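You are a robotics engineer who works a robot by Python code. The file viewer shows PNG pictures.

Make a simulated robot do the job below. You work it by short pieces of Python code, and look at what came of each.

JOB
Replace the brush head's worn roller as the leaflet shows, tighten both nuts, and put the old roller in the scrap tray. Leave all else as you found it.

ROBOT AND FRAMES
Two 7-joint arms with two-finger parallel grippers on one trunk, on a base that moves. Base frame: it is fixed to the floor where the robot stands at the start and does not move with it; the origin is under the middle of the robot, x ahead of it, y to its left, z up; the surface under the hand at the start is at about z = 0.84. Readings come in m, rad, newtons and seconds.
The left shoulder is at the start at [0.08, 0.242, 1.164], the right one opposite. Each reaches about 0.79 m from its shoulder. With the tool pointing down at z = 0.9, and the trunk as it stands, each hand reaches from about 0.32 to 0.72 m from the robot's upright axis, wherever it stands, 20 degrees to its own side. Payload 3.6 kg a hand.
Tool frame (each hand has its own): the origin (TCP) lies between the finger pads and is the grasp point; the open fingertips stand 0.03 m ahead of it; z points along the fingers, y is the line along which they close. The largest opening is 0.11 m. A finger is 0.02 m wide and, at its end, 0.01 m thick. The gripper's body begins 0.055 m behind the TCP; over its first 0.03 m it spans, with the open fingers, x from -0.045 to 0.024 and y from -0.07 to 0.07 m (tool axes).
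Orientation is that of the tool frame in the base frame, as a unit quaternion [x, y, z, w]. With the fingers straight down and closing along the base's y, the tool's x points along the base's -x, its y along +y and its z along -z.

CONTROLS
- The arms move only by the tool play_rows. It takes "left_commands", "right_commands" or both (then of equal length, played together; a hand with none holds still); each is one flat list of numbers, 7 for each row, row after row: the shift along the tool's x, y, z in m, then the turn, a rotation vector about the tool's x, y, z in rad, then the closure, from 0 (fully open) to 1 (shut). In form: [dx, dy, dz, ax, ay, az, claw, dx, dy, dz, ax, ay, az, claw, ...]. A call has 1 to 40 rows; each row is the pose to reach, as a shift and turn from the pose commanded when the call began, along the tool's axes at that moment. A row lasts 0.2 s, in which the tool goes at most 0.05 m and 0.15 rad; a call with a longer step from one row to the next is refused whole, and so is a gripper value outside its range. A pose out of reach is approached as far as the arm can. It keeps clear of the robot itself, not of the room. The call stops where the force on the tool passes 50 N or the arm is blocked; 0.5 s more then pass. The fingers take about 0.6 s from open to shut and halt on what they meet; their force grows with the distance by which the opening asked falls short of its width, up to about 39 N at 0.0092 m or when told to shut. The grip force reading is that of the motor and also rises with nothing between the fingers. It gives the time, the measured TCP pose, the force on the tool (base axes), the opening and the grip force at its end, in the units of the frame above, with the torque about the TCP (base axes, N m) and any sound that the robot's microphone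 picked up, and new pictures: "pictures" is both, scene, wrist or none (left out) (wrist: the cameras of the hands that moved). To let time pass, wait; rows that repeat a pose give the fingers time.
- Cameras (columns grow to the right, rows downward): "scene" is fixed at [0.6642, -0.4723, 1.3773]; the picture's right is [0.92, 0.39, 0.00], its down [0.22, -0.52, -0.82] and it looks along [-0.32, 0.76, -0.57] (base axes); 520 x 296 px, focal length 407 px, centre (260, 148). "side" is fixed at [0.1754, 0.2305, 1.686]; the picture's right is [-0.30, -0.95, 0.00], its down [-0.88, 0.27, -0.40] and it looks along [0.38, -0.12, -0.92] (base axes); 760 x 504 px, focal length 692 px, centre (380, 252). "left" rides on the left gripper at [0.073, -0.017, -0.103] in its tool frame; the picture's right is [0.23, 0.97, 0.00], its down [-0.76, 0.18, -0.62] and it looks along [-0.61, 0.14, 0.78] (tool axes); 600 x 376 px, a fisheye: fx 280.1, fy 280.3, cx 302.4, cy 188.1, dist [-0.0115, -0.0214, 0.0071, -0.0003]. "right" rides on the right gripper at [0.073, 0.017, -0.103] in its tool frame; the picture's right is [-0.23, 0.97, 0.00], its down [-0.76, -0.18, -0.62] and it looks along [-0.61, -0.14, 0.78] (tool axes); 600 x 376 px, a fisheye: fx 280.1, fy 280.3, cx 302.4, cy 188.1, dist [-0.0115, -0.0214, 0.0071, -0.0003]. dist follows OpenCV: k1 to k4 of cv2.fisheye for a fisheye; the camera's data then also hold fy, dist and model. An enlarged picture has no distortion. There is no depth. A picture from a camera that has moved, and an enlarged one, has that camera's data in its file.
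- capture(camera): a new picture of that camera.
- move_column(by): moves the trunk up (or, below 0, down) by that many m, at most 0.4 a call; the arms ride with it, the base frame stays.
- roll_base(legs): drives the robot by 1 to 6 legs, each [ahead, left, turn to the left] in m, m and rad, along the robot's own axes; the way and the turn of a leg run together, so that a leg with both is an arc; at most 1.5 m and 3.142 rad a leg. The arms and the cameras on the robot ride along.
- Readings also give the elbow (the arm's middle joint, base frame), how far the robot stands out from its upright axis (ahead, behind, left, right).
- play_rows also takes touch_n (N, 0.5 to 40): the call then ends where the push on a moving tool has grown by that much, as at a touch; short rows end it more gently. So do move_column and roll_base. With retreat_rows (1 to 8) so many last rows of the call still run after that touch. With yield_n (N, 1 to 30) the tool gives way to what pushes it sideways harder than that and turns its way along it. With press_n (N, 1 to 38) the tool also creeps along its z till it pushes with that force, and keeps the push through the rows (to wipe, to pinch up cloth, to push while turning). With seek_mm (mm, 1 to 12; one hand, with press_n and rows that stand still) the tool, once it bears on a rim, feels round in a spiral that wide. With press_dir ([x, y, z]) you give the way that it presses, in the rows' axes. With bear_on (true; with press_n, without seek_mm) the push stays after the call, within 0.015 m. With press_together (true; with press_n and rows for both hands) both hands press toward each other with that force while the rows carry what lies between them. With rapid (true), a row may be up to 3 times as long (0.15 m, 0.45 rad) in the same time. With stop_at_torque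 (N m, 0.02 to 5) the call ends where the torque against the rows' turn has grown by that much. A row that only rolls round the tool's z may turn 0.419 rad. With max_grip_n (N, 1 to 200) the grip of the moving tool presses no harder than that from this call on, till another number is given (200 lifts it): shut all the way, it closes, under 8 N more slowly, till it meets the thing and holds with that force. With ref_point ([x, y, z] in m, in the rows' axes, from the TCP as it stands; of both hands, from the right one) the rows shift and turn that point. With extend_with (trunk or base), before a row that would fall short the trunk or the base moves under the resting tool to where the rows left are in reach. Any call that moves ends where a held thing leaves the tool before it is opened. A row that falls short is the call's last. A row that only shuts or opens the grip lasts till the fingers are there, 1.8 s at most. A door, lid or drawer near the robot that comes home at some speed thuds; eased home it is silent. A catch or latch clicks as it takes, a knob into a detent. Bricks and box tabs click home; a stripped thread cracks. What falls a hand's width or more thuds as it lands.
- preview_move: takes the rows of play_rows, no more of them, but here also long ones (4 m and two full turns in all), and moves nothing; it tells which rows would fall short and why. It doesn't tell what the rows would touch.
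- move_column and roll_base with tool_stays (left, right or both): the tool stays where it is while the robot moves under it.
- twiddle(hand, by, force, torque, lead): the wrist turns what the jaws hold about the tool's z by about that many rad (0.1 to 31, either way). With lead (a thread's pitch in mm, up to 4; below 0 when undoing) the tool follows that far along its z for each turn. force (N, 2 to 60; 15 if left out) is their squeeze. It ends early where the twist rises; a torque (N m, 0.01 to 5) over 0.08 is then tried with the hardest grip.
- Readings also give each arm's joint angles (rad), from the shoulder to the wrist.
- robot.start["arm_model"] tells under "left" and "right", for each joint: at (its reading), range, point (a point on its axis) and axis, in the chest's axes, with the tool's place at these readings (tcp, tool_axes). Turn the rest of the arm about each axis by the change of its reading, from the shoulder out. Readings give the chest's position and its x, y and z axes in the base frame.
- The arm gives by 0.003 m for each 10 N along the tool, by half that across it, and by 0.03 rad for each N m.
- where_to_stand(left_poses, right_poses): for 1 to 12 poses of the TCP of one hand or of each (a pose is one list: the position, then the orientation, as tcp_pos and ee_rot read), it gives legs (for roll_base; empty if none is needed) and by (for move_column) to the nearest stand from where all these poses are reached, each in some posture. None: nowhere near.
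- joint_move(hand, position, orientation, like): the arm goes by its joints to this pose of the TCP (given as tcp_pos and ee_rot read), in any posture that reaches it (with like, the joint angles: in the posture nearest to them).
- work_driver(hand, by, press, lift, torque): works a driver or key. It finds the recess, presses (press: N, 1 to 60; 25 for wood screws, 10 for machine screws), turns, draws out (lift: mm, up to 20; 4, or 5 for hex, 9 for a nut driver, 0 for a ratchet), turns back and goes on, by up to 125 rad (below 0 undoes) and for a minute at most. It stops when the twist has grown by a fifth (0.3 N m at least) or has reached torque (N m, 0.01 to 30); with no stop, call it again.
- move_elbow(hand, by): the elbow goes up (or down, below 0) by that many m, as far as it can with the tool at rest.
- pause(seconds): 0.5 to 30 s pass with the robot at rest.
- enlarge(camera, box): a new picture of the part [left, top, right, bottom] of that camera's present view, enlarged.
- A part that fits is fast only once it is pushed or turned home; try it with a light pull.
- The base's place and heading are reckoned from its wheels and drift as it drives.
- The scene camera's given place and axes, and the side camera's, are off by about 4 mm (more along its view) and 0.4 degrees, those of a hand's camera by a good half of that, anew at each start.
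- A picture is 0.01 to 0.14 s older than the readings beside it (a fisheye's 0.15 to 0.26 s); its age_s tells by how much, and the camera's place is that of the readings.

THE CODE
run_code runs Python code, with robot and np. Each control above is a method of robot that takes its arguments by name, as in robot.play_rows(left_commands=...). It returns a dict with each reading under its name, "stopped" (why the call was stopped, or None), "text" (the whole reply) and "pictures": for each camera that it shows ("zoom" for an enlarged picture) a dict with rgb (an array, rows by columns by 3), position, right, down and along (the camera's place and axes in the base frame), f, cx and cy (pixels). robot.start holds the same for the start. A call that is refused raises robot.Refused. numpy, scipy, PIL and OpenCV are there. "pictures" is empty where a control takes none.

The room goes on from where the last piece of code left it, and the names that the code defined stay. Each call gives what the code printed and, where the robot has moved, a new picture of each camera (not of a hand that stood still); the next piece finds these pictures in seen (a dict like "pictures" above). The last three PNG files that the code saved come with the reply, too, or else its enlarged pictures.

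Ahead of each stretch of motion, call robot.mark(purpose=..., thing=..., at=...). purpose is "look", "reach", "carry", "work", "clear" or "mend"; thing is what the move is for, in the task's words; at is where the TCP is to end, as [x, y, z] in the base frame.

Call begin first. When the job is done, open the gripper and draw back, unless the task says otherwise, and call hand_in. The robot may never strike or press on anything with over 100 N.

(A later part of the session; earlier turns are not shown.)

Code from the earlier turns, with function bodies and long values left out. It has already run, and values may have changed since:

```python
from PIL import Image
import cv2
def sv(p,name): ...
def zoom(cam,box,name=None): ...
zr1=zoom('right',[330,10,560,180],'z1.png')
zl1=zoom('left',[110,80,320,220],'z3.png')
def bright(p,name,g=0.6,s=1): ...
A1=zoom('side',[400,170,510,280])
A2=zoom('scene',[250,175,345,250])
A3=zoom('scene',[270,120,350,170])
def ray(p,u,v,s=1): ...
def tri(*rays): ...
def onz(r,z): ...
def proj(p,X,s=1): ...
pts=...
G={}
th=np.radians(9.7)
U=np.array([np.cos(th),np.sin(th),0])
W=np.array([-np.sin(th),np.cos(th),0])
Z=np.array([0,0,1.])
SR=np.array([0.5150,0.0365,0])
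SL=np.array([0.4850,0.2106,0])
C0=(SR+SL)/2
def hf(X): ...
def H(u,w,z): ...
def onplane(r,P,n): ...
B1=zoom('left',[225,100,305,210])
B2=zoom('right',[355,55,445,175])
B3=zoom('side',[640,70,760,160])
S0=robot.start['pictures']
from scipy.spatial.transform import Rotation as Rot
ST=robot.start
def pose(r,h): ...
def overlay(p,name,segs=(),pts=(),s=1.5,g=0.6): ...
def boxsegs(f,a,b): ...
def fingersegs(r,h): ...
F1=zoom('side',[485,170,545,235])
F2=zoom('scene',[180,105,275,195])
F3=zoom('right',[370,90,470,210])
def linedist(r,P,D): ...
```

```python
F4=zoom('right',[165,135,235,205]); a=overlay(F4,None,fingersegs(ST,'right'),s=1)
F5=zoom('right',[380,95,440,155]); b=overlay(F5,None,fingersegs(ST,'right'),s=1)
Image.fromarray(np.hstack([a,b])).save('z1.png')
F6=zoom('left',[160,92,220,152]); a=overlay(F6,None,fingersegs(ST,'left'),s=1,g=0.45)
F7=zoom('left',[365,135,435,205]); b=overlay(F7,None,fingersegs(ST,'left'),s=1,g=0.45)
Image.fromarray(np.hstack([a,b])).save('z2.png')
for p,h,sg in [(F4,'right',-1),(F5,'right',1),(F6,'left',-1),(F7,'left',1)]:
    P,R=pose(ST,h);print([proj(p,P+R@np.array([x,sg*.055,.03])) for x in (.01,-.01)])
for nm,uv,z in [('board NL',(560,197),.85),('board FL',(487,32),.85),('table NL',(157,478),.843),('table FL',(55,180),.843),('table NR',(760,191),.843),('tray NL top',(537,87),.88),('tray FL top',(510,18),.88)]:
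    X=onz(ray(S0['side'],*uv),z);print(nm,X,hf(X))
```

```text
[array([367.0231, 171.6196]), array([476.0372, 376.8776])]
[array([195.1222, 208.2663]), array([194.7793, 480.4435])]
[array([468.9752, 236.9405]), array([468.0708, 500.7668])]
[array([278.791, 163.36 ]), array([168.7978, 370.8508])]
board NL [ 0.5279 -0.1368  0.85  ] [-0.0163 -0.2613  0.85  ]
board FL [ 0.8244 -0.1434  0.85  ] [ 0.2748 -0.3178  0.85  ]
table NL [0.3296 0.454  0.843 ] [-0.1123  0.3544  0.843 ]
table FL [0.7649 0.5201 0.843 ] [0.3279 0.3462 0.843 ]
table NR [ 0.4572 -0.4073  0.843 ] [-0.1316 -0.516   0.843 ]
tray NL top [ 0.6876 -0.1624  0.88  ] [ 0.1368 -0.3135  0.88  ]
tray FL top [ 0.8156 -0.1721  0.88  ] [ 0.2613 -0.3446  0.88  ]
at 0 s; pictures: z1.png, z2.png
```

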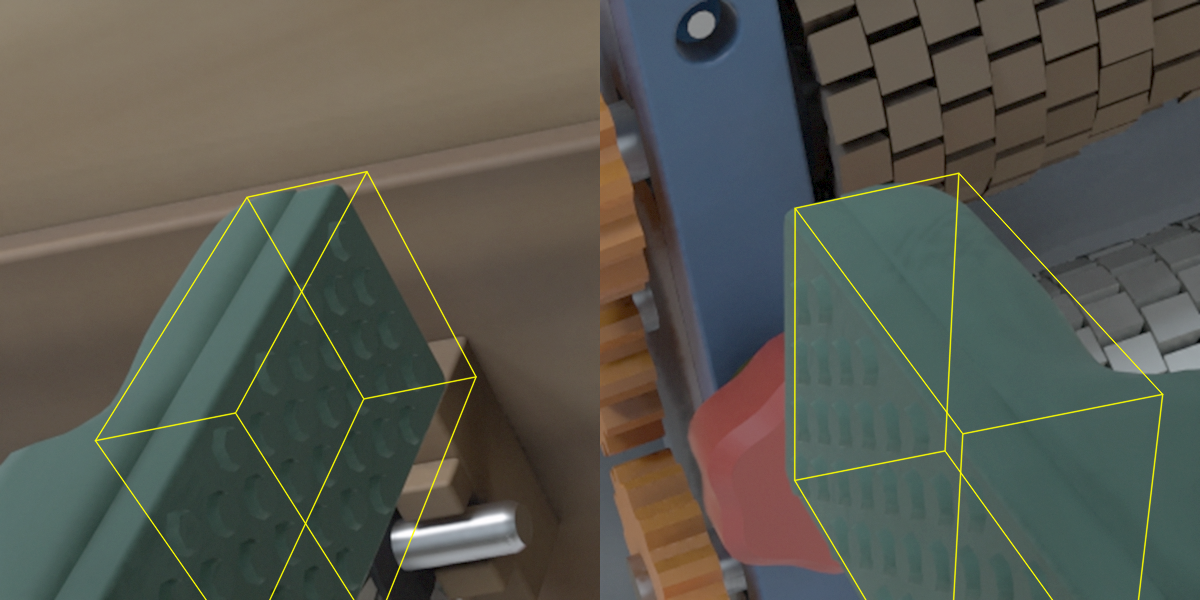

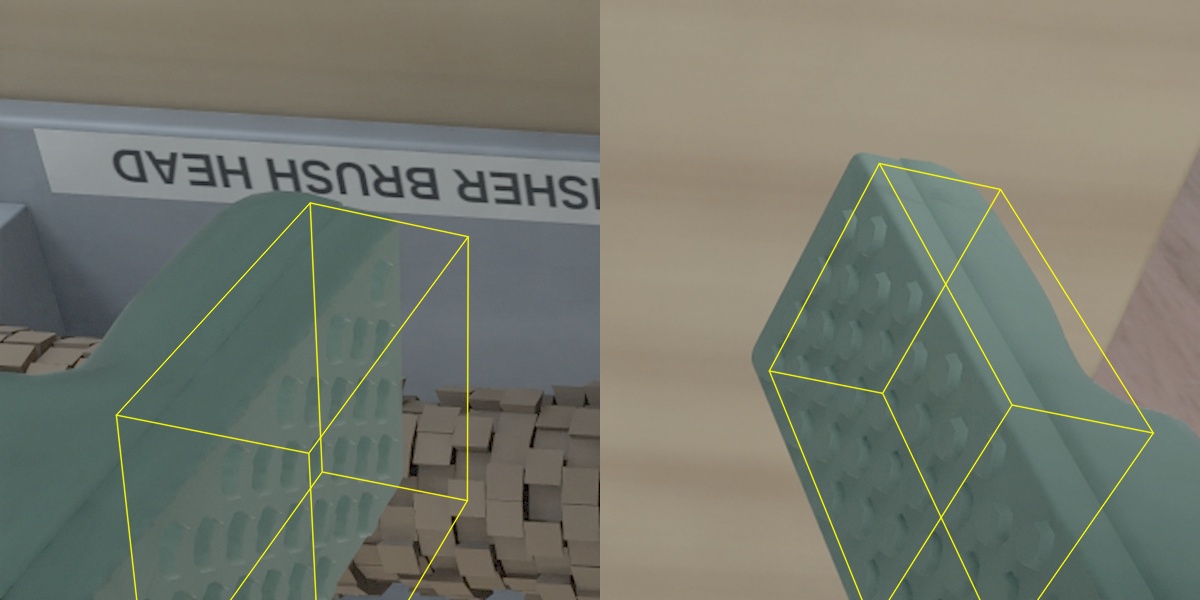

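```python
from scipy.optimize import least_squares
CAMS=['side','scene','left','right']
OFF={c:np.zeros(6) for c in CAMS}
def corr(p,cam,off=None):
    o=(OFF[cam] if off is None else off)
    p0=p.get('raw',p)
    Rm=np.array([p0['right'],p0['down'],p0['along']],float).T
    q=dict(p0);q['raw']=p0;q['cam']=cam
    q['position']=np.array(p0['position'])+Rm@o[:3]
    R2=Rm@Rot.from_rotvec(o[3:]).as_matrix()
    q['right'],q['down'],q['along']=R2.T
    return q
PAR=dict(cx=.5,cy=.1235,th=th,zb=.916,ws=.0883,up=.05,ub=.0595,wb=.008,zp=.854,upl=.0745,wpl=.124,znR=.937,znL=.937)
def LM(name,q):
    U=np.array([np.cos(q['th']),np.sin(q['th']),0]);W=np.array([-U[1],U[0],0])
    h=lambda u,w,z:np.array([q['cx'],q['cy'],z])+u*U+w*W
    s=-1 if name[0]=='R' else 1
    t=name[1:].split('_')
    if t[0]=='nut': return h(0,s*q['ws'],q['zn'+name[0]])
    n=-1 if t[1]=='near' else 1
    if t[0]=='hole': return h(n*q['up'],s*q['ws'],q['zb'])
    if t[0]=='plate': return h(n*q['upl'],s*q['wpl'],q['zp'])
    o=1 if t[2]=='out' else -1
    if t[0]=='bar': return h(n*q['ub'],s*(q['ws']+o*q['wb']),q['zb'])
    if t[0]=='foot': return h(n*q['ub'],s*(q['ws']+o*q['wb']),q['zp'])
OBS=[]
def ob(cam,p,s,d,sig=.0003):
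    for k,(u,v) in d.items(): OBS.append((cam,p,u/s,v/s,k,sig*(3 if 'plate' in k else 1)))
def obf(cam,p,s,r,h,sg,x,u,v,sig=.0004):
    P,R=pose(r,h);OBS.append((cam,p,u/s,v/s,P+R@np.array([x,sg*r[h+'_opening']/2,.03]),sig))
ob('side',A1,1.5,dict(Rhole_near=(661,552),Rhole_far=(391,109),Rnut=(534,274),Rbar_near_out=(726,578),Rbar_near_in=(649,613),Rbar_far_out=(404,53),Rbar_far_in=(329,85),Rplate_near=(855,707),Rfoot_near_out=(686,709),Rfoot_near_in=(615,742)))
ob('scene',A2,2,dict(Rhole_near=(289,132),Rhole_far=(745,202),Rnut=(517,93),Rbar_near_out=(238,151),Rbar_near_in=(253,106),Rbar_far_out=(788,235),Rbar_far_in=(794,186),Rplate_near=(146,434),Rplate_far=(820,545),Rfoot_near_out=(238,353),Rfoot_far_out=(764,437)))
ob('scene',A3,2,dict(Lhole_near=(238,211),Lhole_far=(812,283),Lnut=(529,145),Lbar_near_out=(193,182),Lbar_near_in=(176,229),Lbar_far_out=(872,266),Lbar_far_in=(866,315),Lplate_near=(134,369),Lplate_far=(930,473)))
ob('left',B1,1.6,dict(Lhole_near=(501,356),Lhole_far=(513,880),Lnut=(498,718),Lbar_near_out=(558,294),Lbar_near_in=(445,290),Lbar_far_out=(560,925),Lbar_far_in=(470,921),Lplate_near=(770,42),Lfoot_near_out=(587,122),Lfoot_near_in=(490,117)))
ob('left',zl1,1,dict(Rhole_near=(136,281),Rbar_near_out=(116,264),Rplate_near=(113,191),Rfoot_near_in=(198,221)),.0006)
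ob('right',B2,1.6,dict(Rhole_near=(355,367),Rhole_far=(471,921),Rbar_near_out=(282,325),Rbar_near_in=(399,275),Rbar_far_in=(525,950),Rfoot_near_out=(195,208),Rfoot_near_in=(291,167)))
ob('right',zr1,1,dict(Lhole_near=(329,405),Lhole_far=(299,528),Lplate_near=(320,348),Lbar_near_out=(346,386)),.0008)
for cam,p,sg,a,b in [('right',F4,-1,(342,181),(447,385)),('right',F5,1,(185,211),(186,483)),('left',F6,-1,(400,221),(402,486)),('left',F7,1,(256,149),(148,359))]:
    obf(cam,p,1,ST,cam,sg,.01,*a);obf(cam,p,1,ST,cam,sg,-.01,*b)
obf('side',F1,1.5,ST,'right',1,.01,579,654,.0006)
obf('scene',F2,2.4,ST,'right',1,.01,741,255,.0007);obf('scene',F2,2.4,ST,'right',1,-.01,833,276,.0007);obf('scene',F2,2.4,ST,'right',-1,-.01,564,614,.0008)
def bundle(verbose=True):
    global OFF,PAR,U,W,C0,th
    keys=list(PAR)
    def un(x): return {c:x[6*i:6*i+6] for i,c in enumerate(CAMS)},dict(zip(keys,x[24:]))
    def res(x,det=False):
        off,q=un(x);R=[];D=[]
        for cam,p,u,v,k,sig in OBS:
            pc=corr(p,cam,off[cam]);X=LM(k,q) if isinstance(k,str) else (k(q) if callable(k) else k)
            o,d=ray(pc,u,v);e=(X-o)-((X-o)@d)*d
            R+=list(e/sig);D.append((cam,k if isinstance(k,str) else 'pt',e*1000))
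        for c in CAMS:
            m=1 if c in('side','scene') else .6
            R+=list(off[c]/(m*np.array([.003,.003,.005,.005,.005,.005])))
        return D if det else np.array(R)
    x0=np.r_[np.concatenate([OFF[c] for c in CAMS]),[PAR[k] for k in keys]]
    s=least_squares(res,x0,x_scale=.001,loss='soft_l1',f_scale=2)
    OFF,PAR=un(s.x);sd=np.sqrt(np.diag(np.linalg.pinv(s.jac.T@s.jac)))
    for c in CAMS: print(c,OFF[c][:3]*1000,np.degrees(OFF[c][3:]))
    print({k:(round(PAR[k],4),round(e,4)) for k,e in zip(keys,sd[24:])})
    for d in res(s.x,True):
        if np.linalg.norm(d[2])>.6: print(d)
    th=PAR['th'];U=np.array([np.cos(th),np.sin(th),0]);W=np.array([-U[1],U[0],0]);C0=np.array([PAR['cx'],PAR['cy'],0])
bundle()
print(np.degrees(th),LM('Rnut',PAR),LM('Lnut',PAR))
```

```text
side [0.0119 2.0485 2.4959] [-0.0353 -0.2677 -0.0422]
scene [ 1.471  -0.8075  6.4016] [-0.0966 -0.0797  0.2689]
left [2.6977 0.4942 3.3039] [-0.0059  0.0674  0.1491]
right [ 1.0461 -0.199   1.4754] [0.1872 0.1056 0.0593]
{'cx': (np.float64(0.4999), np.float64(0.0005)), 'cy': (np.float64(0.1268), np.float64(0.0003)), 'th': (np.float64(0.169), np.float64(0.0015)), 'zb': (np.float64(0.9132), np.float64(0.0006)), 'ws': (np.float64(0.0878), np.float64(0.0002)), 'up': (np.float64(0.0498), np.float64(0.0002)), 'ub': (np.float64(0.0595), np.float64(0.0002)), 'wb': (np.float64(0.0077), np.float64(0.0001)), 'zp': (np.float64(0.8524), np.float64(0.0008)), 'upl': (np.float64(0.0742), np.float64(0.0004)), 'wpl': (np.float64(0.1237), np.float64(0.0005)), 'znR': (np.float64(0.9341), np.float64(0.0007)), 'znL': (np.float64(0.9338), np.float64(0.0007))}
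('scene', 'Rplate_near', array([-0.4213,  0.5296,  0.6381]))
('scene', 'Lplate_near', array([-0.0397,  0.5114,  0.7067]))
('scene', 'Lplate_far', array([-0.385 ,  0.5066,  0.7863]))
('left', 'Rbar_near_out', array([-0.2075, -0.8524,  0.413 ]))
('left', 'Rfoot_near_in', array([-0.4649,  0.3168, -0.3948]))
('right', 'Lhole_near', array([0.6243, 0.3649, 0.5086]))
('right', 'Lhole_far', array([-0.1631, -0.4313, -0.5435]))
('right', 'Lplate_near', array([-0.8152,  0.6615,  0.4628]))
('right', 'Lbar_near_out', array([-0.4647,  0.3556,  0.2348]))
('scene', 'pt', array([-0.707 , -0.1712,  0.2419]))
('scene', 'pt', array([0.3025, 0.6402, 0.4902]))
9.680957872064514 [0.5146 0.0403 0.9341] [0.4851 0.2133 0.9338]
at 0 s; pictures: none, as the robot has not moved
```

```python
R0=np.diag([-1.,1,-1])
def RD(yaw): return Rot.from_euler('z',yaw).as_matrix()@R0
CLAW={'left':0.,'right':0.}
def cl(o): return float(np.clip(1-o/.11,0,1))
def path(h,wps,n=None,vmax=.036,amax=.11,blend=.04,ease=True):
    """wps: list of (pos, R or None, claw or None) in the base frame -> list of poses, corners rounded"""
    P,R=pose(ST,h);c=CLAW[h];K=[np.r_[P,0,0,0,c]];Rl=R
    for p,r,cc in wps:
        Rl=Rl if r is None else r;c=c if cc is None else cc
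        K.append(np.r_[p,Rot.from_matrix(R.T@Rl).as_rotvec(),c])
    ln=lambda a,b:max(np.linalg.norm((b-a)[:3]),np.linalg.norm((b-a)[3:6])*vmax/amax,1e-6)
    D=[K[0]]
    for i in range(1,len(K)-1):
        a,b,c2=K[i-1:i+2];fa=min(.45,blend/ln(a,b));fb=min(.45,blend/ln(b,c2))
        s,e=b+(a-b)*fa,b+(c2-b)*fb
        D+=[(1-t)**2*s+2*t*(1-t)*b+t*t*e for t in np.linspace(0,1,12)]
    D.append(K[-1]);D=np.array(D)
    S=np.r_[0,np.cumsum([ln(a,b) for a,b in zip(D[:-1],D[1:])])]
    if n is None: n=int(max(3,np.ceil(S[-1]/vmax*1.5)))
    t=np.arange(1,n+1)/n
    if ease: t=3*t*t-2*t**3
    Q=np.array([np.interp(t*S[-1],S,D[:,j]) for j in range(7)]).T
    Q[:,:3]=(Q[:,:3]-P)@R
    Q[:,6]=np.clip(Q[:,6],0,1)
    return Q
def show(r,hs=('left','right')):
    print('t',r['t'],'stopped:',r['stopped'])
    for h in hs:
        P,R=pose(r,h)
        print(' ',h,P,'head',hf(P),'rot',np.degrees(Rot.from_matrix(R@RD(th).T).as_rotvec()).round(2),'F',r[h+'_contact_force'],'T',r[h+'_torque'],'open',r[h+'_opening'],'g',r[h+'_gripper_force'],'q',r[h+'_joint angles'])
    for l in r['text'].split('\n'):
        if not l.startswith(('t:','left_','right_','trunk travel','robot x','stands out','chest ')) or 'mean' in l: print('  |',l)
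def play(L=None,Rr=None,**kw):
    global ST
    a={}
    if L is not None: a['left_commands']=[float(x) for x in np.ravel(L)]
    if Rr is not None: a['right_commands']=[float(x) for x in np.ravel(Rr)]
    r=robot.play_rows(**a,**kw);ST=r
    if L is not None: CLAW['left']=float(np.ravel(L)[-1])
    if Rr is not None: CLAW['right']=float(np.ravel(Rr)[-1])
    show(r,[h for h,x in (('left',L),('right',Rr)) if x is not None]);return r
def playh(h,Q,**kw): return play(L=Q,**kw) if h=='left' else play(Rr=Q,**kw)
def go(h,wps,n=None,vmax=.036,blend=.04,ease=True,**kw): return playh(h,path(h,wps,n,vmax,blend=blend,ease=ease),**kw)
def prev(h,Q): print(robot.preview_move(**{h+'_commands':[float(x) for x in np.ravel(Q)]})['text'])
def mark(p,t,at): robot.mark(purpose=p,thing=t,at=[float(x) for x in at])
def zat(cam,X,half):
    """enlarged picture round the point X (half width in m), corrected"""
    p=corr(robot.capture(camera=cam)['pictures'][cam],cam);c=proj(p,X)
    k=half*p['f']/np.linalg.norm(np.array(X)-p['position']);Hh,Ww=p['rgb'].shape[:2]
    box=[max(0,c[0]-k),max(0,c[1]-k),min(Ww,c[0]+k),min(Hh,c[1]+k)]
    return corr(zoom(cam,[int(round(b)) for b in box]),cam)
WS=PAR['ws']
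tgt=H(0,-WS,.985)
Q=path('right',[(H(0,-WS,1.03),RD(th),cl(.046)),(tgt,None,None)])
prev('right',Q)
mark('reach','right nut',tgt)
playh('right',Q)
```

```text
every row is in reach
t 2.5 stopped: None
  right [0.5148 0.0392 0.9839] head [-0.     -0.0889  0.9839] rot [ 0.    0.   -0.04] F [-0.1, -0.1, 0.8] T [0.01, 0.0, 0.02] open 0.0468 g 0.1 q [1.929, 0.016, -1.813, 1.274, -1.826, 1.682, -2.606]
  | right joints allow a turn about the tool's z of: [5.934, -0.349]
at 3 s; pictures: scene, right, side
```

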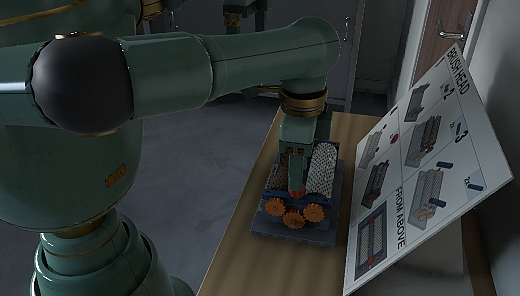

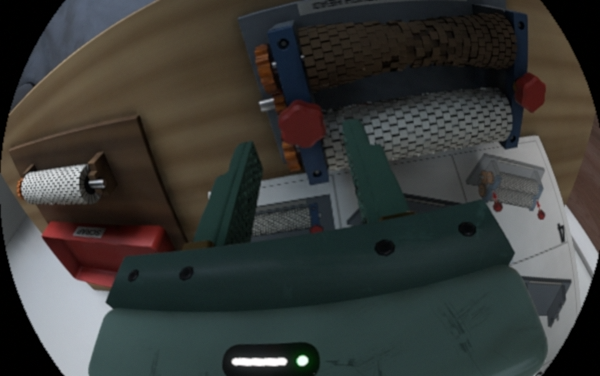

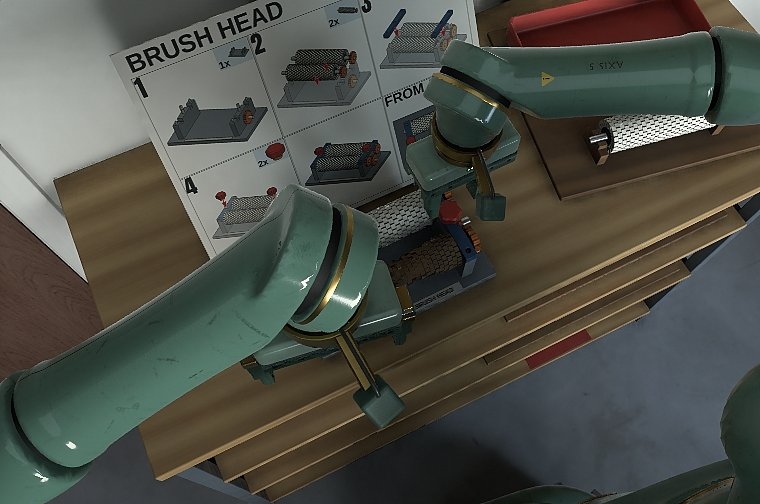

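```python
def circ(c,r,a,b,n=24):
    P=[c+r*(np.cos(t)*a+np.sin(t)*b) for t in np.linspace(0,2*np.pi,n+1)];return list(zip(P[:-1],P[1:]))
def barsegs(s,dz=0):
    q=PAR;S=boxsegs(H,(-q['ub'],s*q['ws']-q['wb'],q['zb']-.011+dz),(q['ub'],s*q['ws']+q['wb'],q['zb']+dz))
    for u in(-1,1): S+=circ(H(u*q['up'],s*q['ws'],q['zb']+dz),.004,U,W)
    return S
ST1=ST
S=barsegs(-1)+circ(LM('Rnut',PAR),.0135,U,W)+fingersegs(ST,'right')
C1=zat('right',H(0,-WS,.925),.06);overlay(C1,'z1.png',S,s=1.7)
C2=zat('scene',H(0,-WS,.935),.05);overlay(C2,'z2.png',S,s=2.4)
C3=zat('side',H(0,-WS,.935),.05);overlay(C3,'z3.png',S,s=1.5)
print(ST['robot x, y, heading'],ST['chest position'])
```

```text
[0.0011, -0.0042, -0.002] [0.0605, 0.0001, 1.1664]
at 3 s; pictures: z1.png, z2.png, z3.png
```

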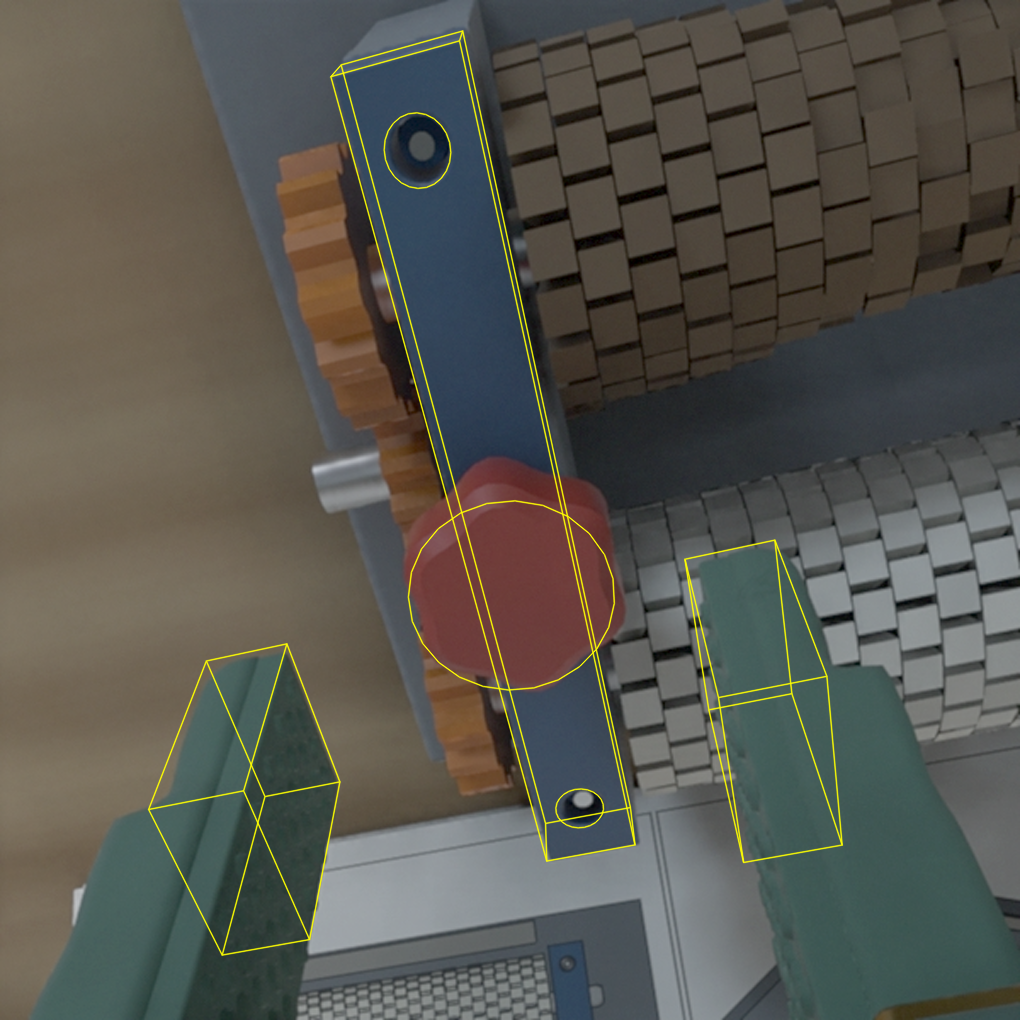

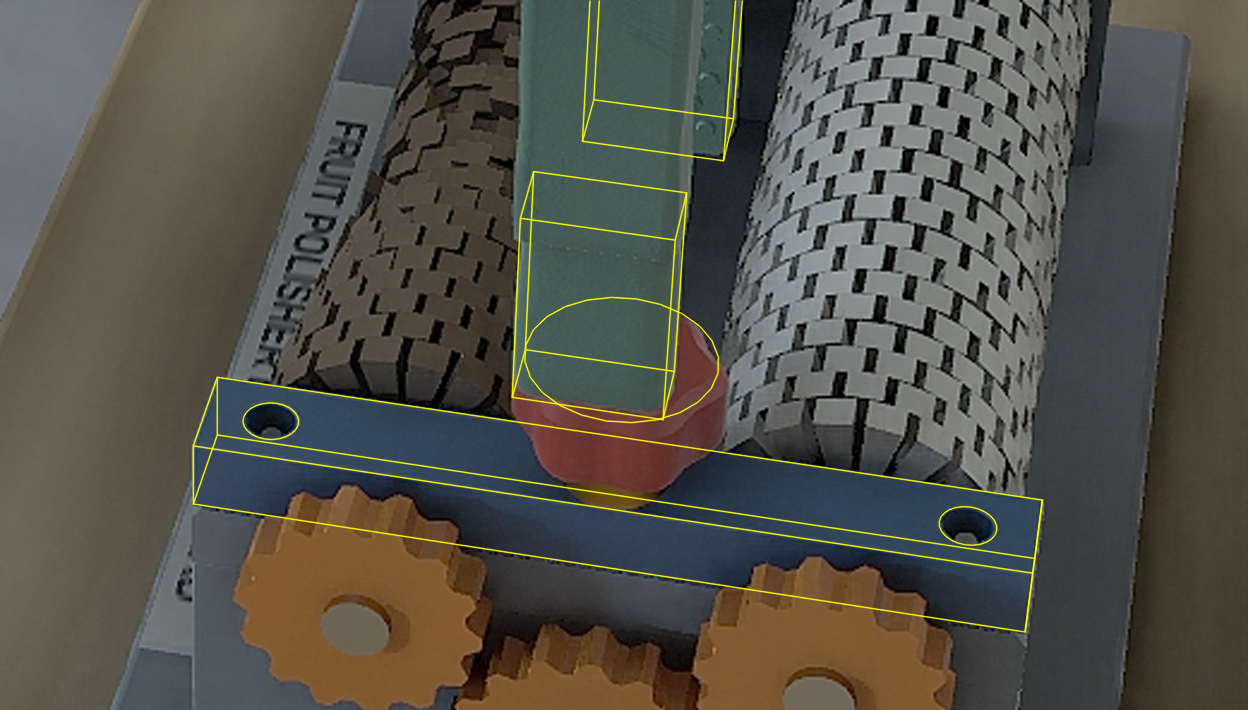

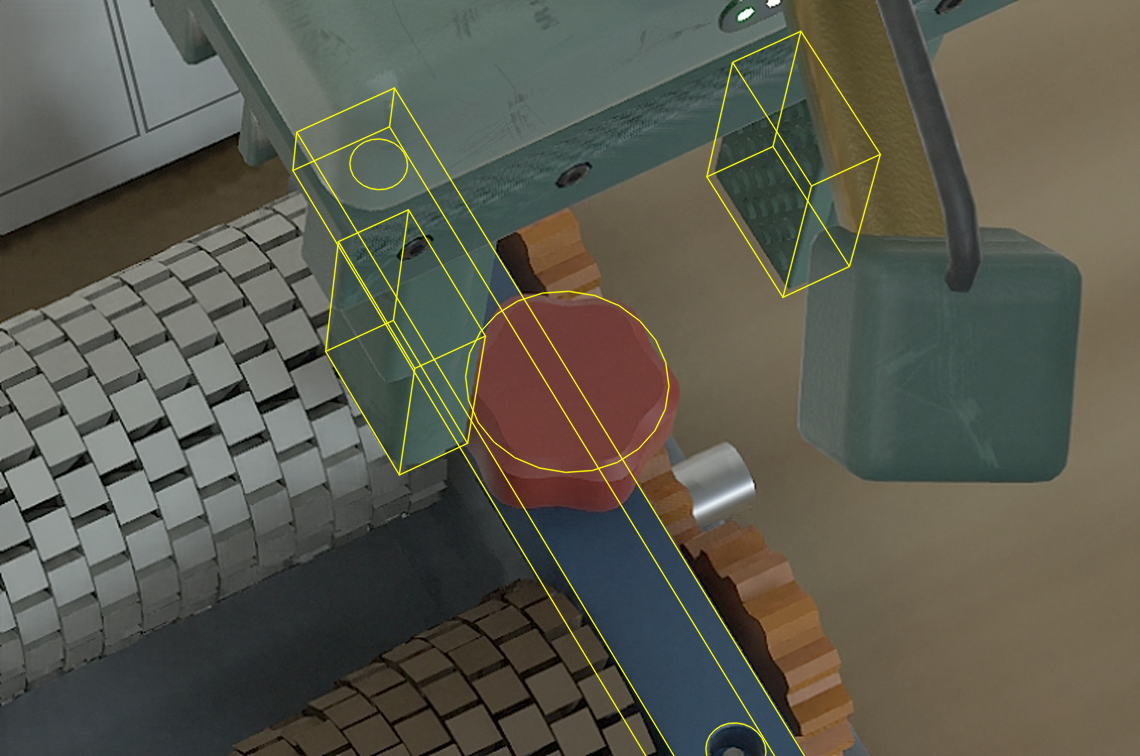

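```python
tgt=H(0,-WS,.9528)
mark('reach','right nut',tgt)
Ra=RD(th-np.radians(120))
Q=path('right',[(H(0,-WS,.962),Ra,cl(.040)),(tgt,None,None)],n=11,amax=2.4,vmax=.036,blend=.01)
print(Q)
try:
    playh('right',Q)
except robot.Refused as e:
    print(e)
```

```text
[[-0.      0.      0.0006  0.      0.      0.0603  0.5834]
 [-0.      0.0001  0.0024  0.      0.      0.2257  0.5877]
 [-0.      0.0003  0.0049  0.      0.      0.4729  0.5941]
 [-0.      0.0004  0.0081  0.      0.      0.7784  0.6021]
 [-0.      0.0006  0.0117  0.      0.      1.1189  0.611 ]
 [-0.      0.0008  0.0154  0.      0.      1.4711  0.6201]
 [-0.      0.001   0.0195  0.      0.      1.8117  0.629 ]
 [-0.      0.0011  0.024   0.      0.      2.0579  0.6354]
 [-0.      0.0011  0.0277  0.      0.      2.0937  0.6364]
 [-0.      0.0011  0.0302  0.      0.      2.0937  0.6364]
 [-0.      0.0011  0.0311  0.      0.      2.0937  0.6364]]
row 3 steps farther than a row can; nothing moved
at 3 s; pictures: scene, side
```

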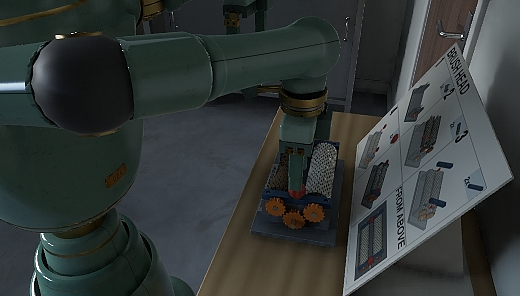

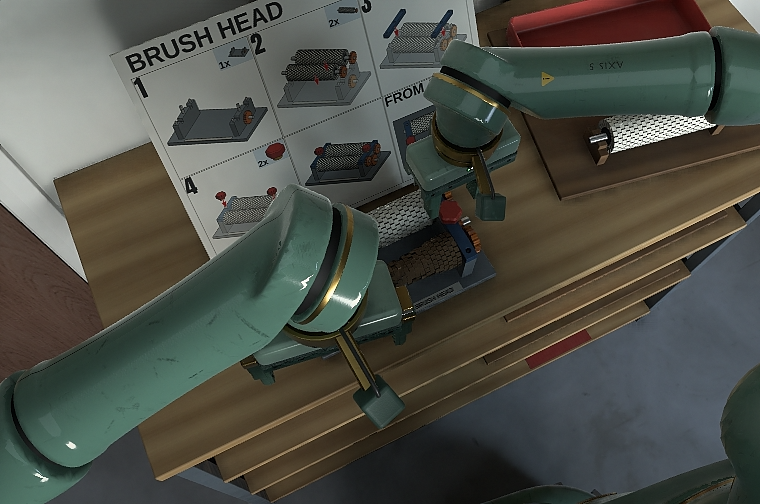

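```python
def trap(n,r=.2):
    t=np.arange(1,n+1)/n;v=1/(1-r)
    return np.where(t<r,v*t*t/(2*r),np.where(t>1-r,1-v*(1-t)**2/(2*r),v*(t-r/2)))
def path(h,wps,n=None,vmax=.038,amax=.14,blend=.04,ease=True):
    P,R=pose(ST,h);c=CLAW[h];K=[np.r_[P,0,0,0,c]];Rl=R
    for p,r,cc in wps:
        Rl=Rl if r is None else r;c=c if cc is None else cc
        K.append(np.r_[p,Rot.from_matrix(R.T@Rl).as_rotvec(),c])
    ln=lambda a,b:max(np.linalg.norm((b-a)[:3]),np.linalg.norm((b-a)[3:6])*vmax/amax,1e-6)
    D=[K[0]]
    for i in range(1,len(K)-1):
        a,b,c2=K[i-1:i+2];fa=min(.45,blend/ln(a,b));fb=min(.45,blend/ln(b,c2))
        s,e=b+(a-b)*fa,b+(c2-b)*fb
        D+=[(1-t)**2*s+2*t*(1-t)*b+t*t*e for t in np.linspace(0,1,12)]
    D.append(K[-1]);D=np.array(D)
    S=np.r_[0,np.cumsum([ln(a,b) for a,b in zip(D[:-1],D[1:])])]
    m=S[-1]/vmax
    if n is None: n=int(max(4,np.ceil(m+min(4,m+1))))
    r=float(np.clip(1-m/n,.01,.5))
    t=trap(n,r) if ease else np.arange(1,n+1)/n
    Q=np.array([np.interp(t*S[-1],S,D[:,j]) for j in range(7)]).T
    Q[:,:3]=(Q[:,:3]-P)@R
    Q[:,6]=np.clip(Q[:,6],0,1)
    return Q
Q=path('right',[(H(0,-WS,.962),Ra,cl(.040)),(tgt,None,None)],vmax=.006,blend=.004)
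print(len(Q))
r=playh('right',Q)
```

```text
21
t 7.0 stopped: None
  right [0.5132 0.0408 0.9556] head [-0.0013 -0.087   0.9556] rot [  -0.28   -0.02 -120.2 ] F [-0.6, -0.2, 0.5] T [0.01, 0.0, -0.03] open 0.041 g 0.1 q [1.785, 0.023, -1.7, 1.267, -2.032, 1.766, -0.524]
  | right joints allow a turn about the tool's z of: [3.84, -2.443]
at 7 s; pictures: scene, right, side
```

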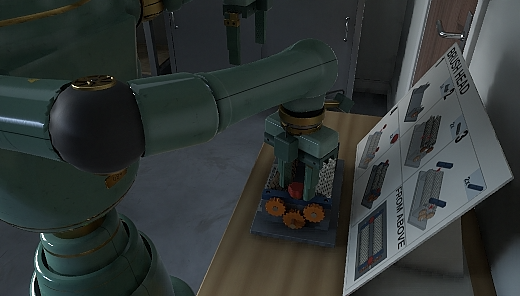

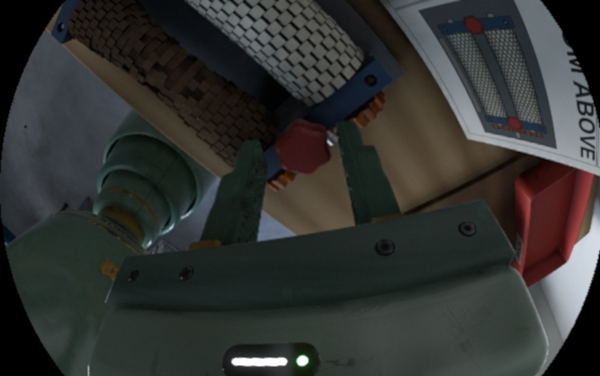

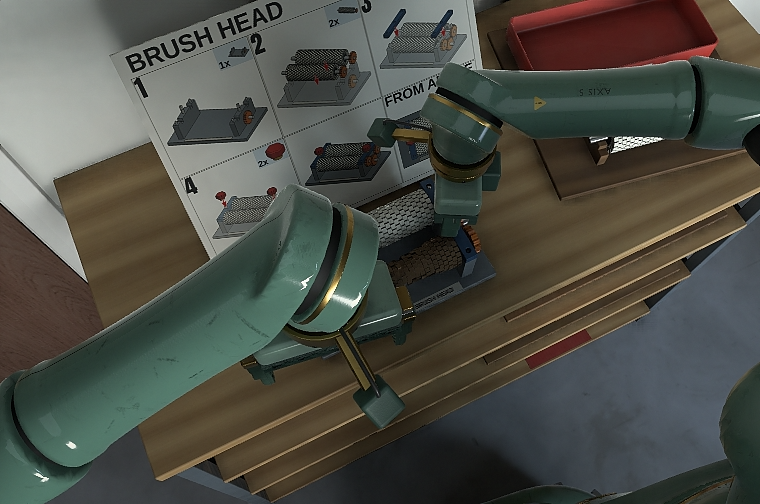

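```python
ST2=ST
S=barsegs(-1)+circ(LM('Rnut',PAR),.0135,U,W)+fingersegs(ST,'right')
D1=zat('right',H(0,-WS,.925),.06);overlay(D1,'z1.png',S,s=1.7)
D2=zat('scene',H(0,-WS,.925),.04);overlay(D2,'z2.png',S,s=2.4)
D3=corr(zoom('side',[490,0,740,110]),'side');overlay(D3,'z3.png')
print(ST['robot x, y, heading'],ST['chest position'])
```

```text
[0.0011, -0.0042, -0.002] [0.0608, 0.0001, 1.1655]
at 7 s; pictures: z1.png, z2.png, z3.png
```

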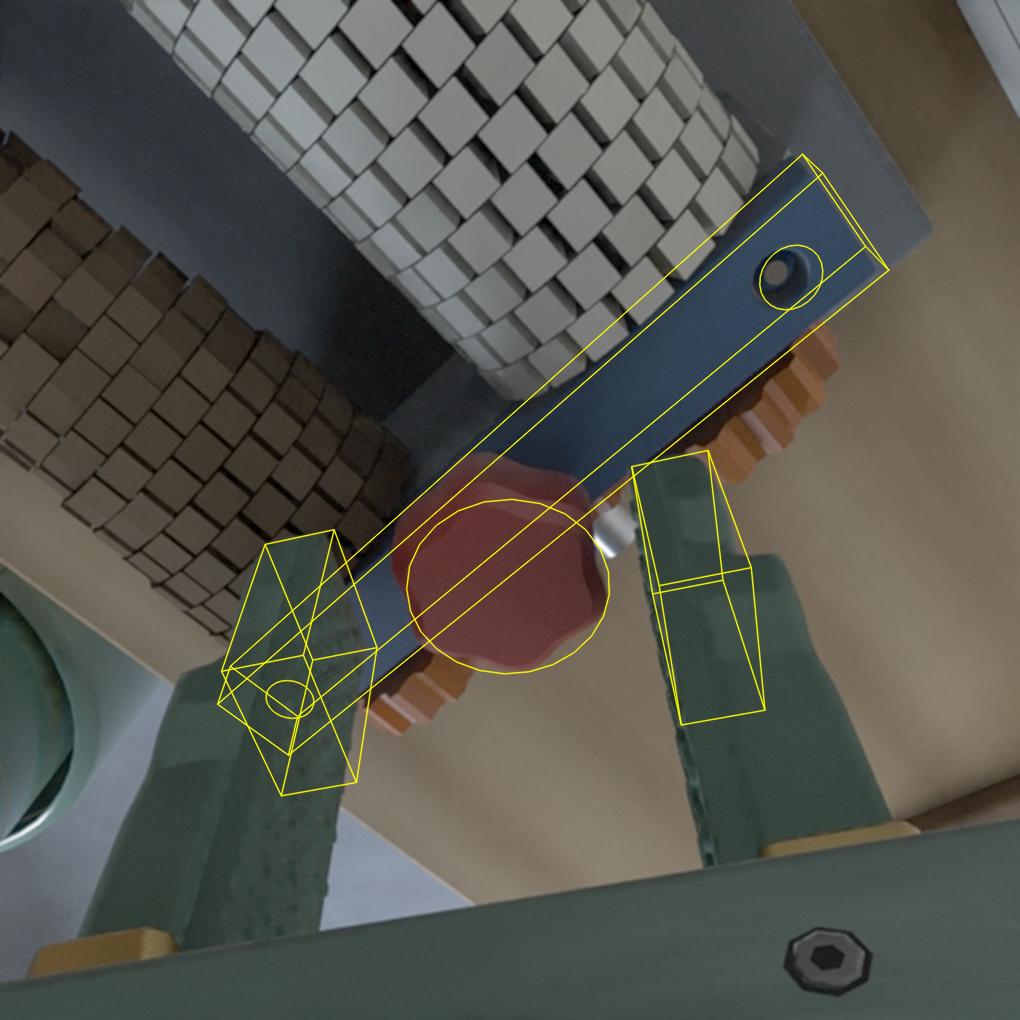

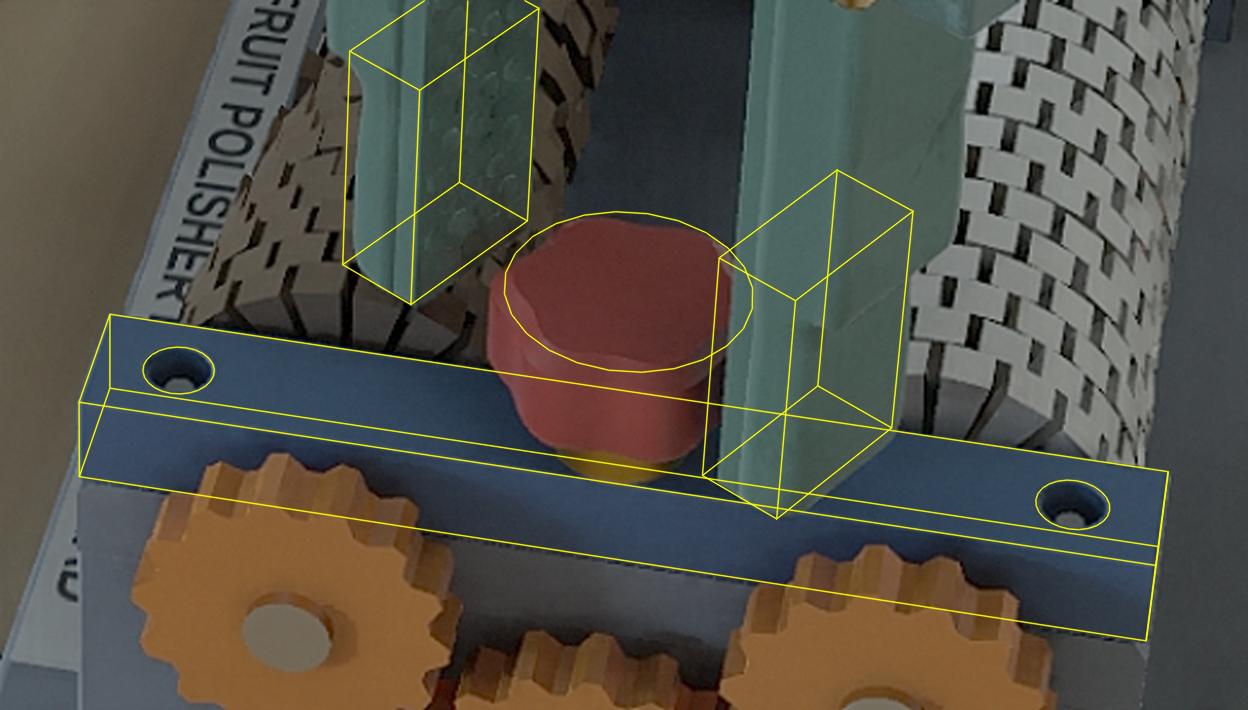

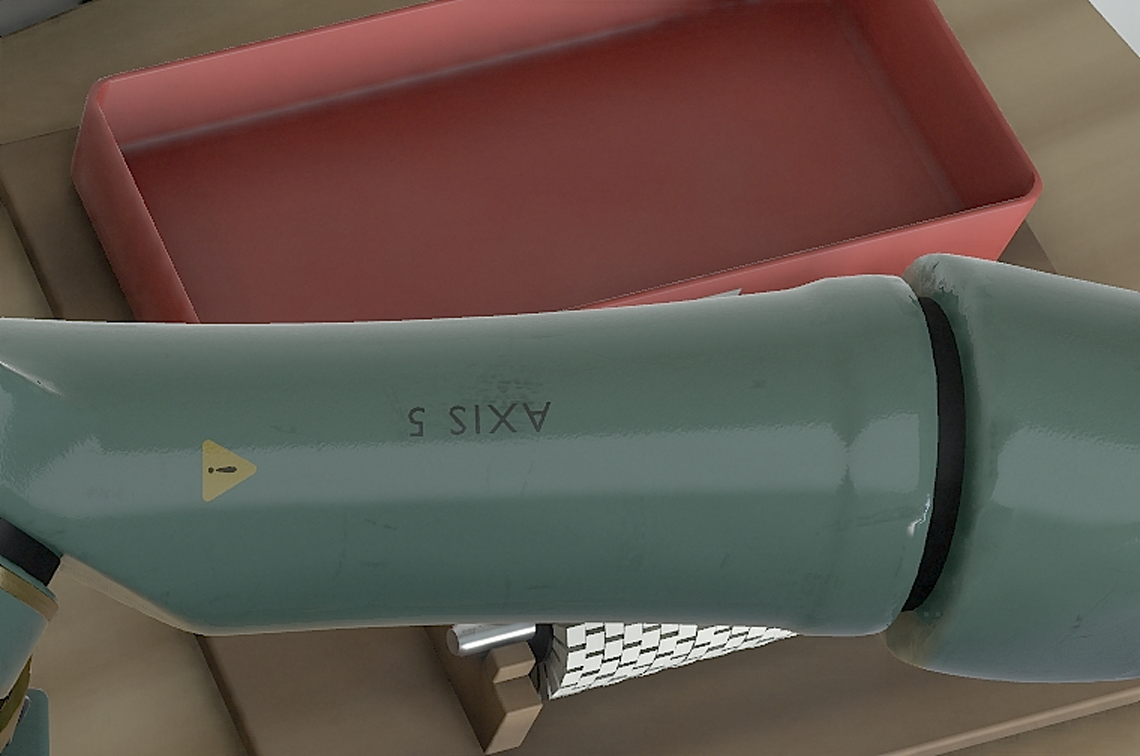

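```python
def nudge(h,d,claw=None,n=2,**kw):
    P,R=pose(ST,h);c0=CLAW[h];c=c0 if claw is None else claw
    dv=d[0]*U+d[1]*W+d[2]*Z
    Q=np.array([np.r_[(dv@R)*t,0,0,0,c0+(c-c0)*t] for t in np.arange(1,n+1)/n])
    return playh(h,Q,**kw)
def twid(h,**kw):
    global ST
    r=robot.twiddle(hand=h,**kw);ST=r;show(r,[h]);return r
nudge('right',(.0002,-.0006,-.002),cl(.036))
mark('work','right nut',H(0,-WS,.955))
r=twid('right',by=-6.28,force=25,torque=1.0,lead=-1.5)
print(r['text'])
```

```text
t 7.9 stopped: None
  right [0.5154 0.0386 0.9531] head [ 0.0005 -0.0896  0.9531] rot [   0.14    0.01 -120.04] F [0.3, 0.3, 0.3] T [0.0, 0.0, -0.02] open 0.0361 g 0.0 q [1.782, 0.03, -1.7, 1.272, -2.037, 1.758, -0.52]
  | right joints allow a turn about the tool's z of: [3.84, -2.443]
t 25.1 stopped: None
  right [0.5152 0.0401 0.9556] head [ 0.0005 -0.0881  0.9556] rot [   0.4     0.17 -120.2 ] F [-0.5, -0.6, 0.1] T [0.0, -0.01, 0.0] open 0.0452 g 0.1 q [1.88, 0.01, -1.84, 1.274, -1.838, 1.618, -0.475]
  | left_mean force: [0.18, -0.02, 0.15]
  | right_mean force: [-0.15, 0.08, -1.87]
  | fingers rolled: -6.283
  | strokes: 4
t: 25.1
left_tcp_pos: [0.3448, 0.2261, 1.1071]
left_ee_rot: [-0.001, 1.0, -0.002, -0.001]
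left_contact_force: [0.2, -0.3, -0.4]
left_mean force: [0.18, -0.02, 0.15]
left_torque: [0.02, -0.01, -0.03]
left_opening: 0.1101
left_gripper_force: 0.1
left_joint angles: [1.881, 0.995, -1.194, 2.307, -2.066, 2.389, -2.649]
left_elbow: [0.2679, 0.4895, 1.2037]
right_tcp_pos: [0.5152, 0.0401, 0.9556]
right_ee_rot: [0.822, 0.57, 0.003, -0.001]
right_contact_force: [-0.5, -0.6, 0.1]
right_mean force: [-0.15, 0.08, -1.87]
right_torque: [0.0, -0.01, 0.0]
right_opening: 0.0452
right_gripper_force: 0.1
right_joint angles: [1.88, 0.01, -1.84, 1.274, -1.838, 1.618, -0.475]
right_elbow: [0.3894, -0.2152, 1.1993]
trunk travel left (down, up): [-0.279, 0.484]
robot x, y, heading: [0.0011, -0.0042, -0.002]
stands out: [0.58, 0.27, 0.558, 0.301]
chest position: [0.0608, 0.0001, 1.1655]
chest axes: [[0.9859, -0.0001, -0.1673], [0.0001, 1.0, -0.0002], [0.1673, 0.0002, 0.9859]]
fingers rolled: -6.283
strokes: 4
at 25 s; pictures: scene, right, side
```

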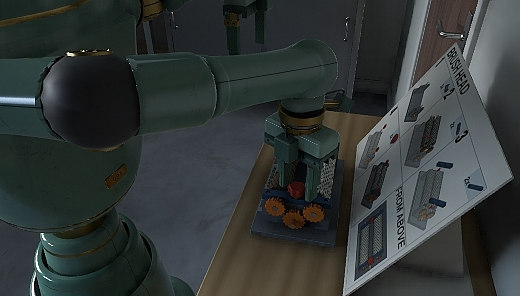

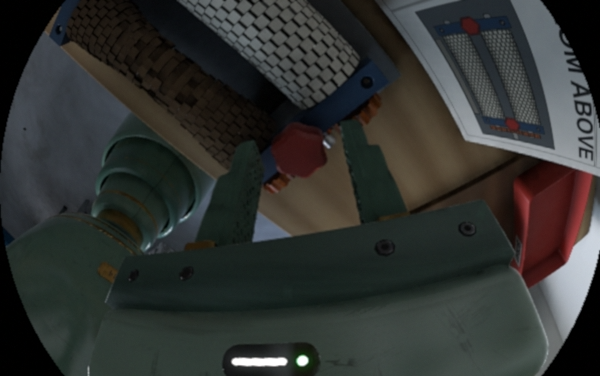

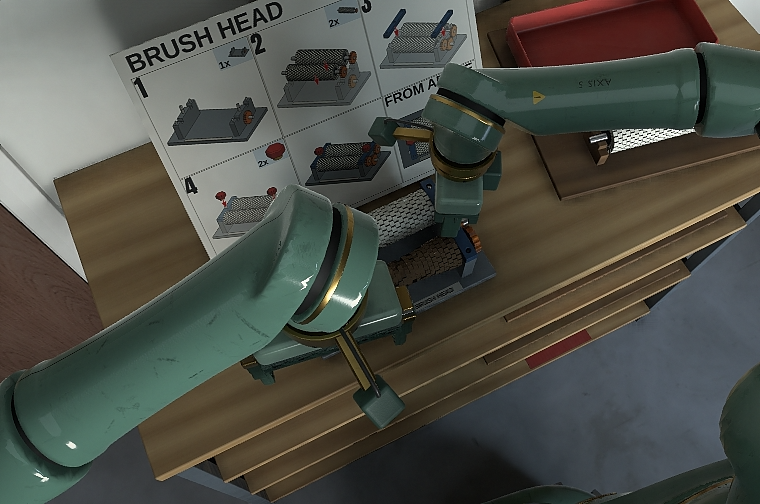

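```python
S=barsegs(-1)+circ(LM('Rnut',PAR),.0135,U,W)
E1=zat('right',H(0,-WS,.925),.04);overlay(E1,'z1.png',S,s=1.4)
E2=zat('scene',H(0,-WS,.925),.04);overlay(E2,'z2.png',S,s=2.4)
print(proj(E2,LM('Rnut',PAR),2.4),proj(E2,LM('Rnut',PAR)+.001*Z,2.4))
def redmask(p):
    a=p['rgb'].astype(float);return (a[...,0]>1.8*a[...,1]+5)&(a[...,0]>1.8*a[...,2]+5)&(a[...,1]<1.5*a[...,2]+4)
for p in (D2,E2):
    m=redmask(p);ys,xs=np.nonzero(m[:, 240:285]);print(ys.mean(),np.percentile(ys,[1,99]))
```

```text
[628.5344 290.7071] [628.9709 283.6095]
141.95076711701398 [ 93. 191.]
138.88115875912408 [ 89. 272.]
at 25 s; pictures: z1.png, z2.png
```

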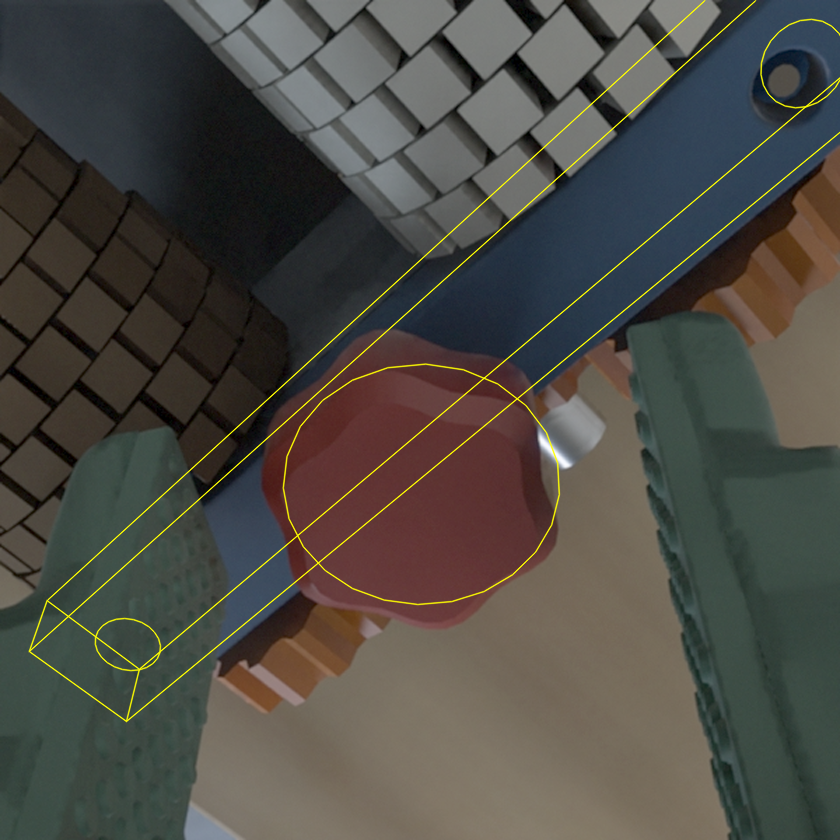

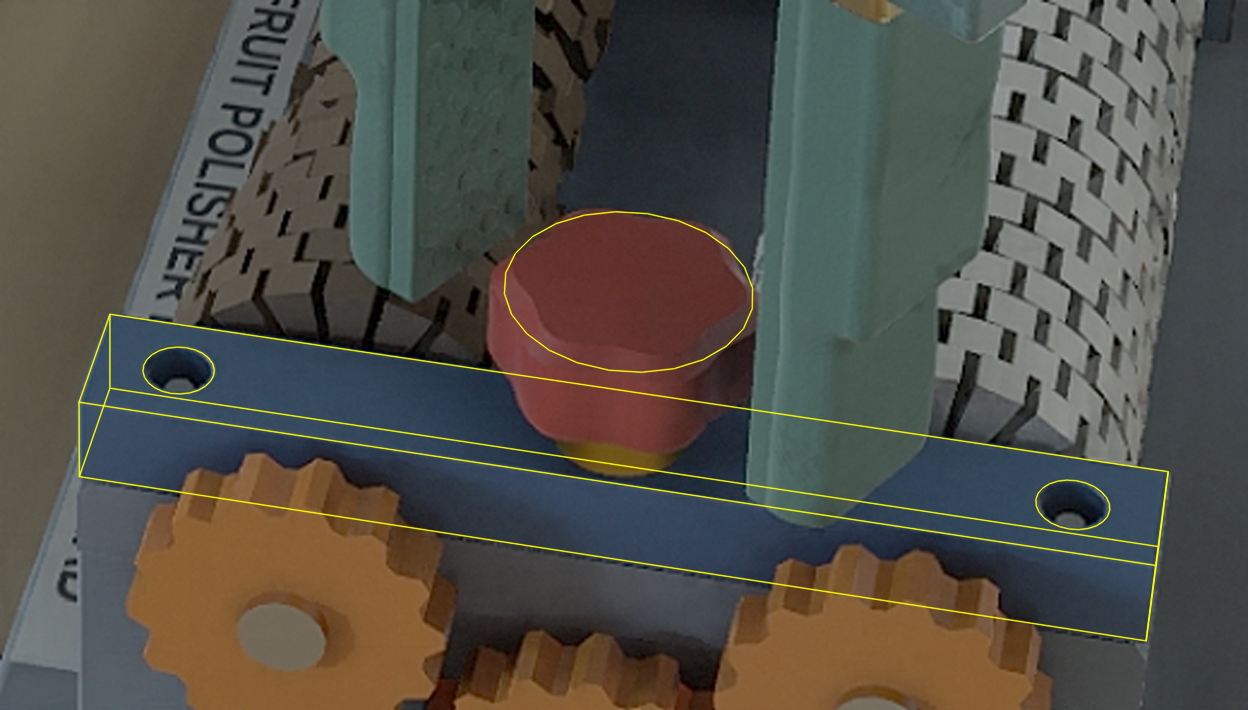

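```python
mark('work','right nut',H(0,-WS,.962))
r=twid('right',by=-31,force=20,lead=-1.25)
print([k for k in r if not k.startswith(('left','right'))])
```

```text
t 76.2 stopped: it has come off its thread and is still held
  right [0.514  0.0394 0.9638] head [-0.0008 -0.0886  0.9638] rot [1.1  0.55 0.07] F [-0.1, -0.5, 0.0] T [-0.04, 0.04, -0.02] open 0.0296 g 18.9 q [1.988, -0.012, -1.972, 1.276, -1.616, 1.494, -2.569]
  | fingers rolled: -20.944
  | strokes: 8
  | stopped: it has come off its thread and is still held
['stopped', 'text', 't', 'trunk travel left (down, up)', 'robot x, y, heading', 'stands out', 'chest position', 'chest axes', 'fingers rolled', 'strokes', 'pictures']
at 76 s; pictures: scene, right, side
```

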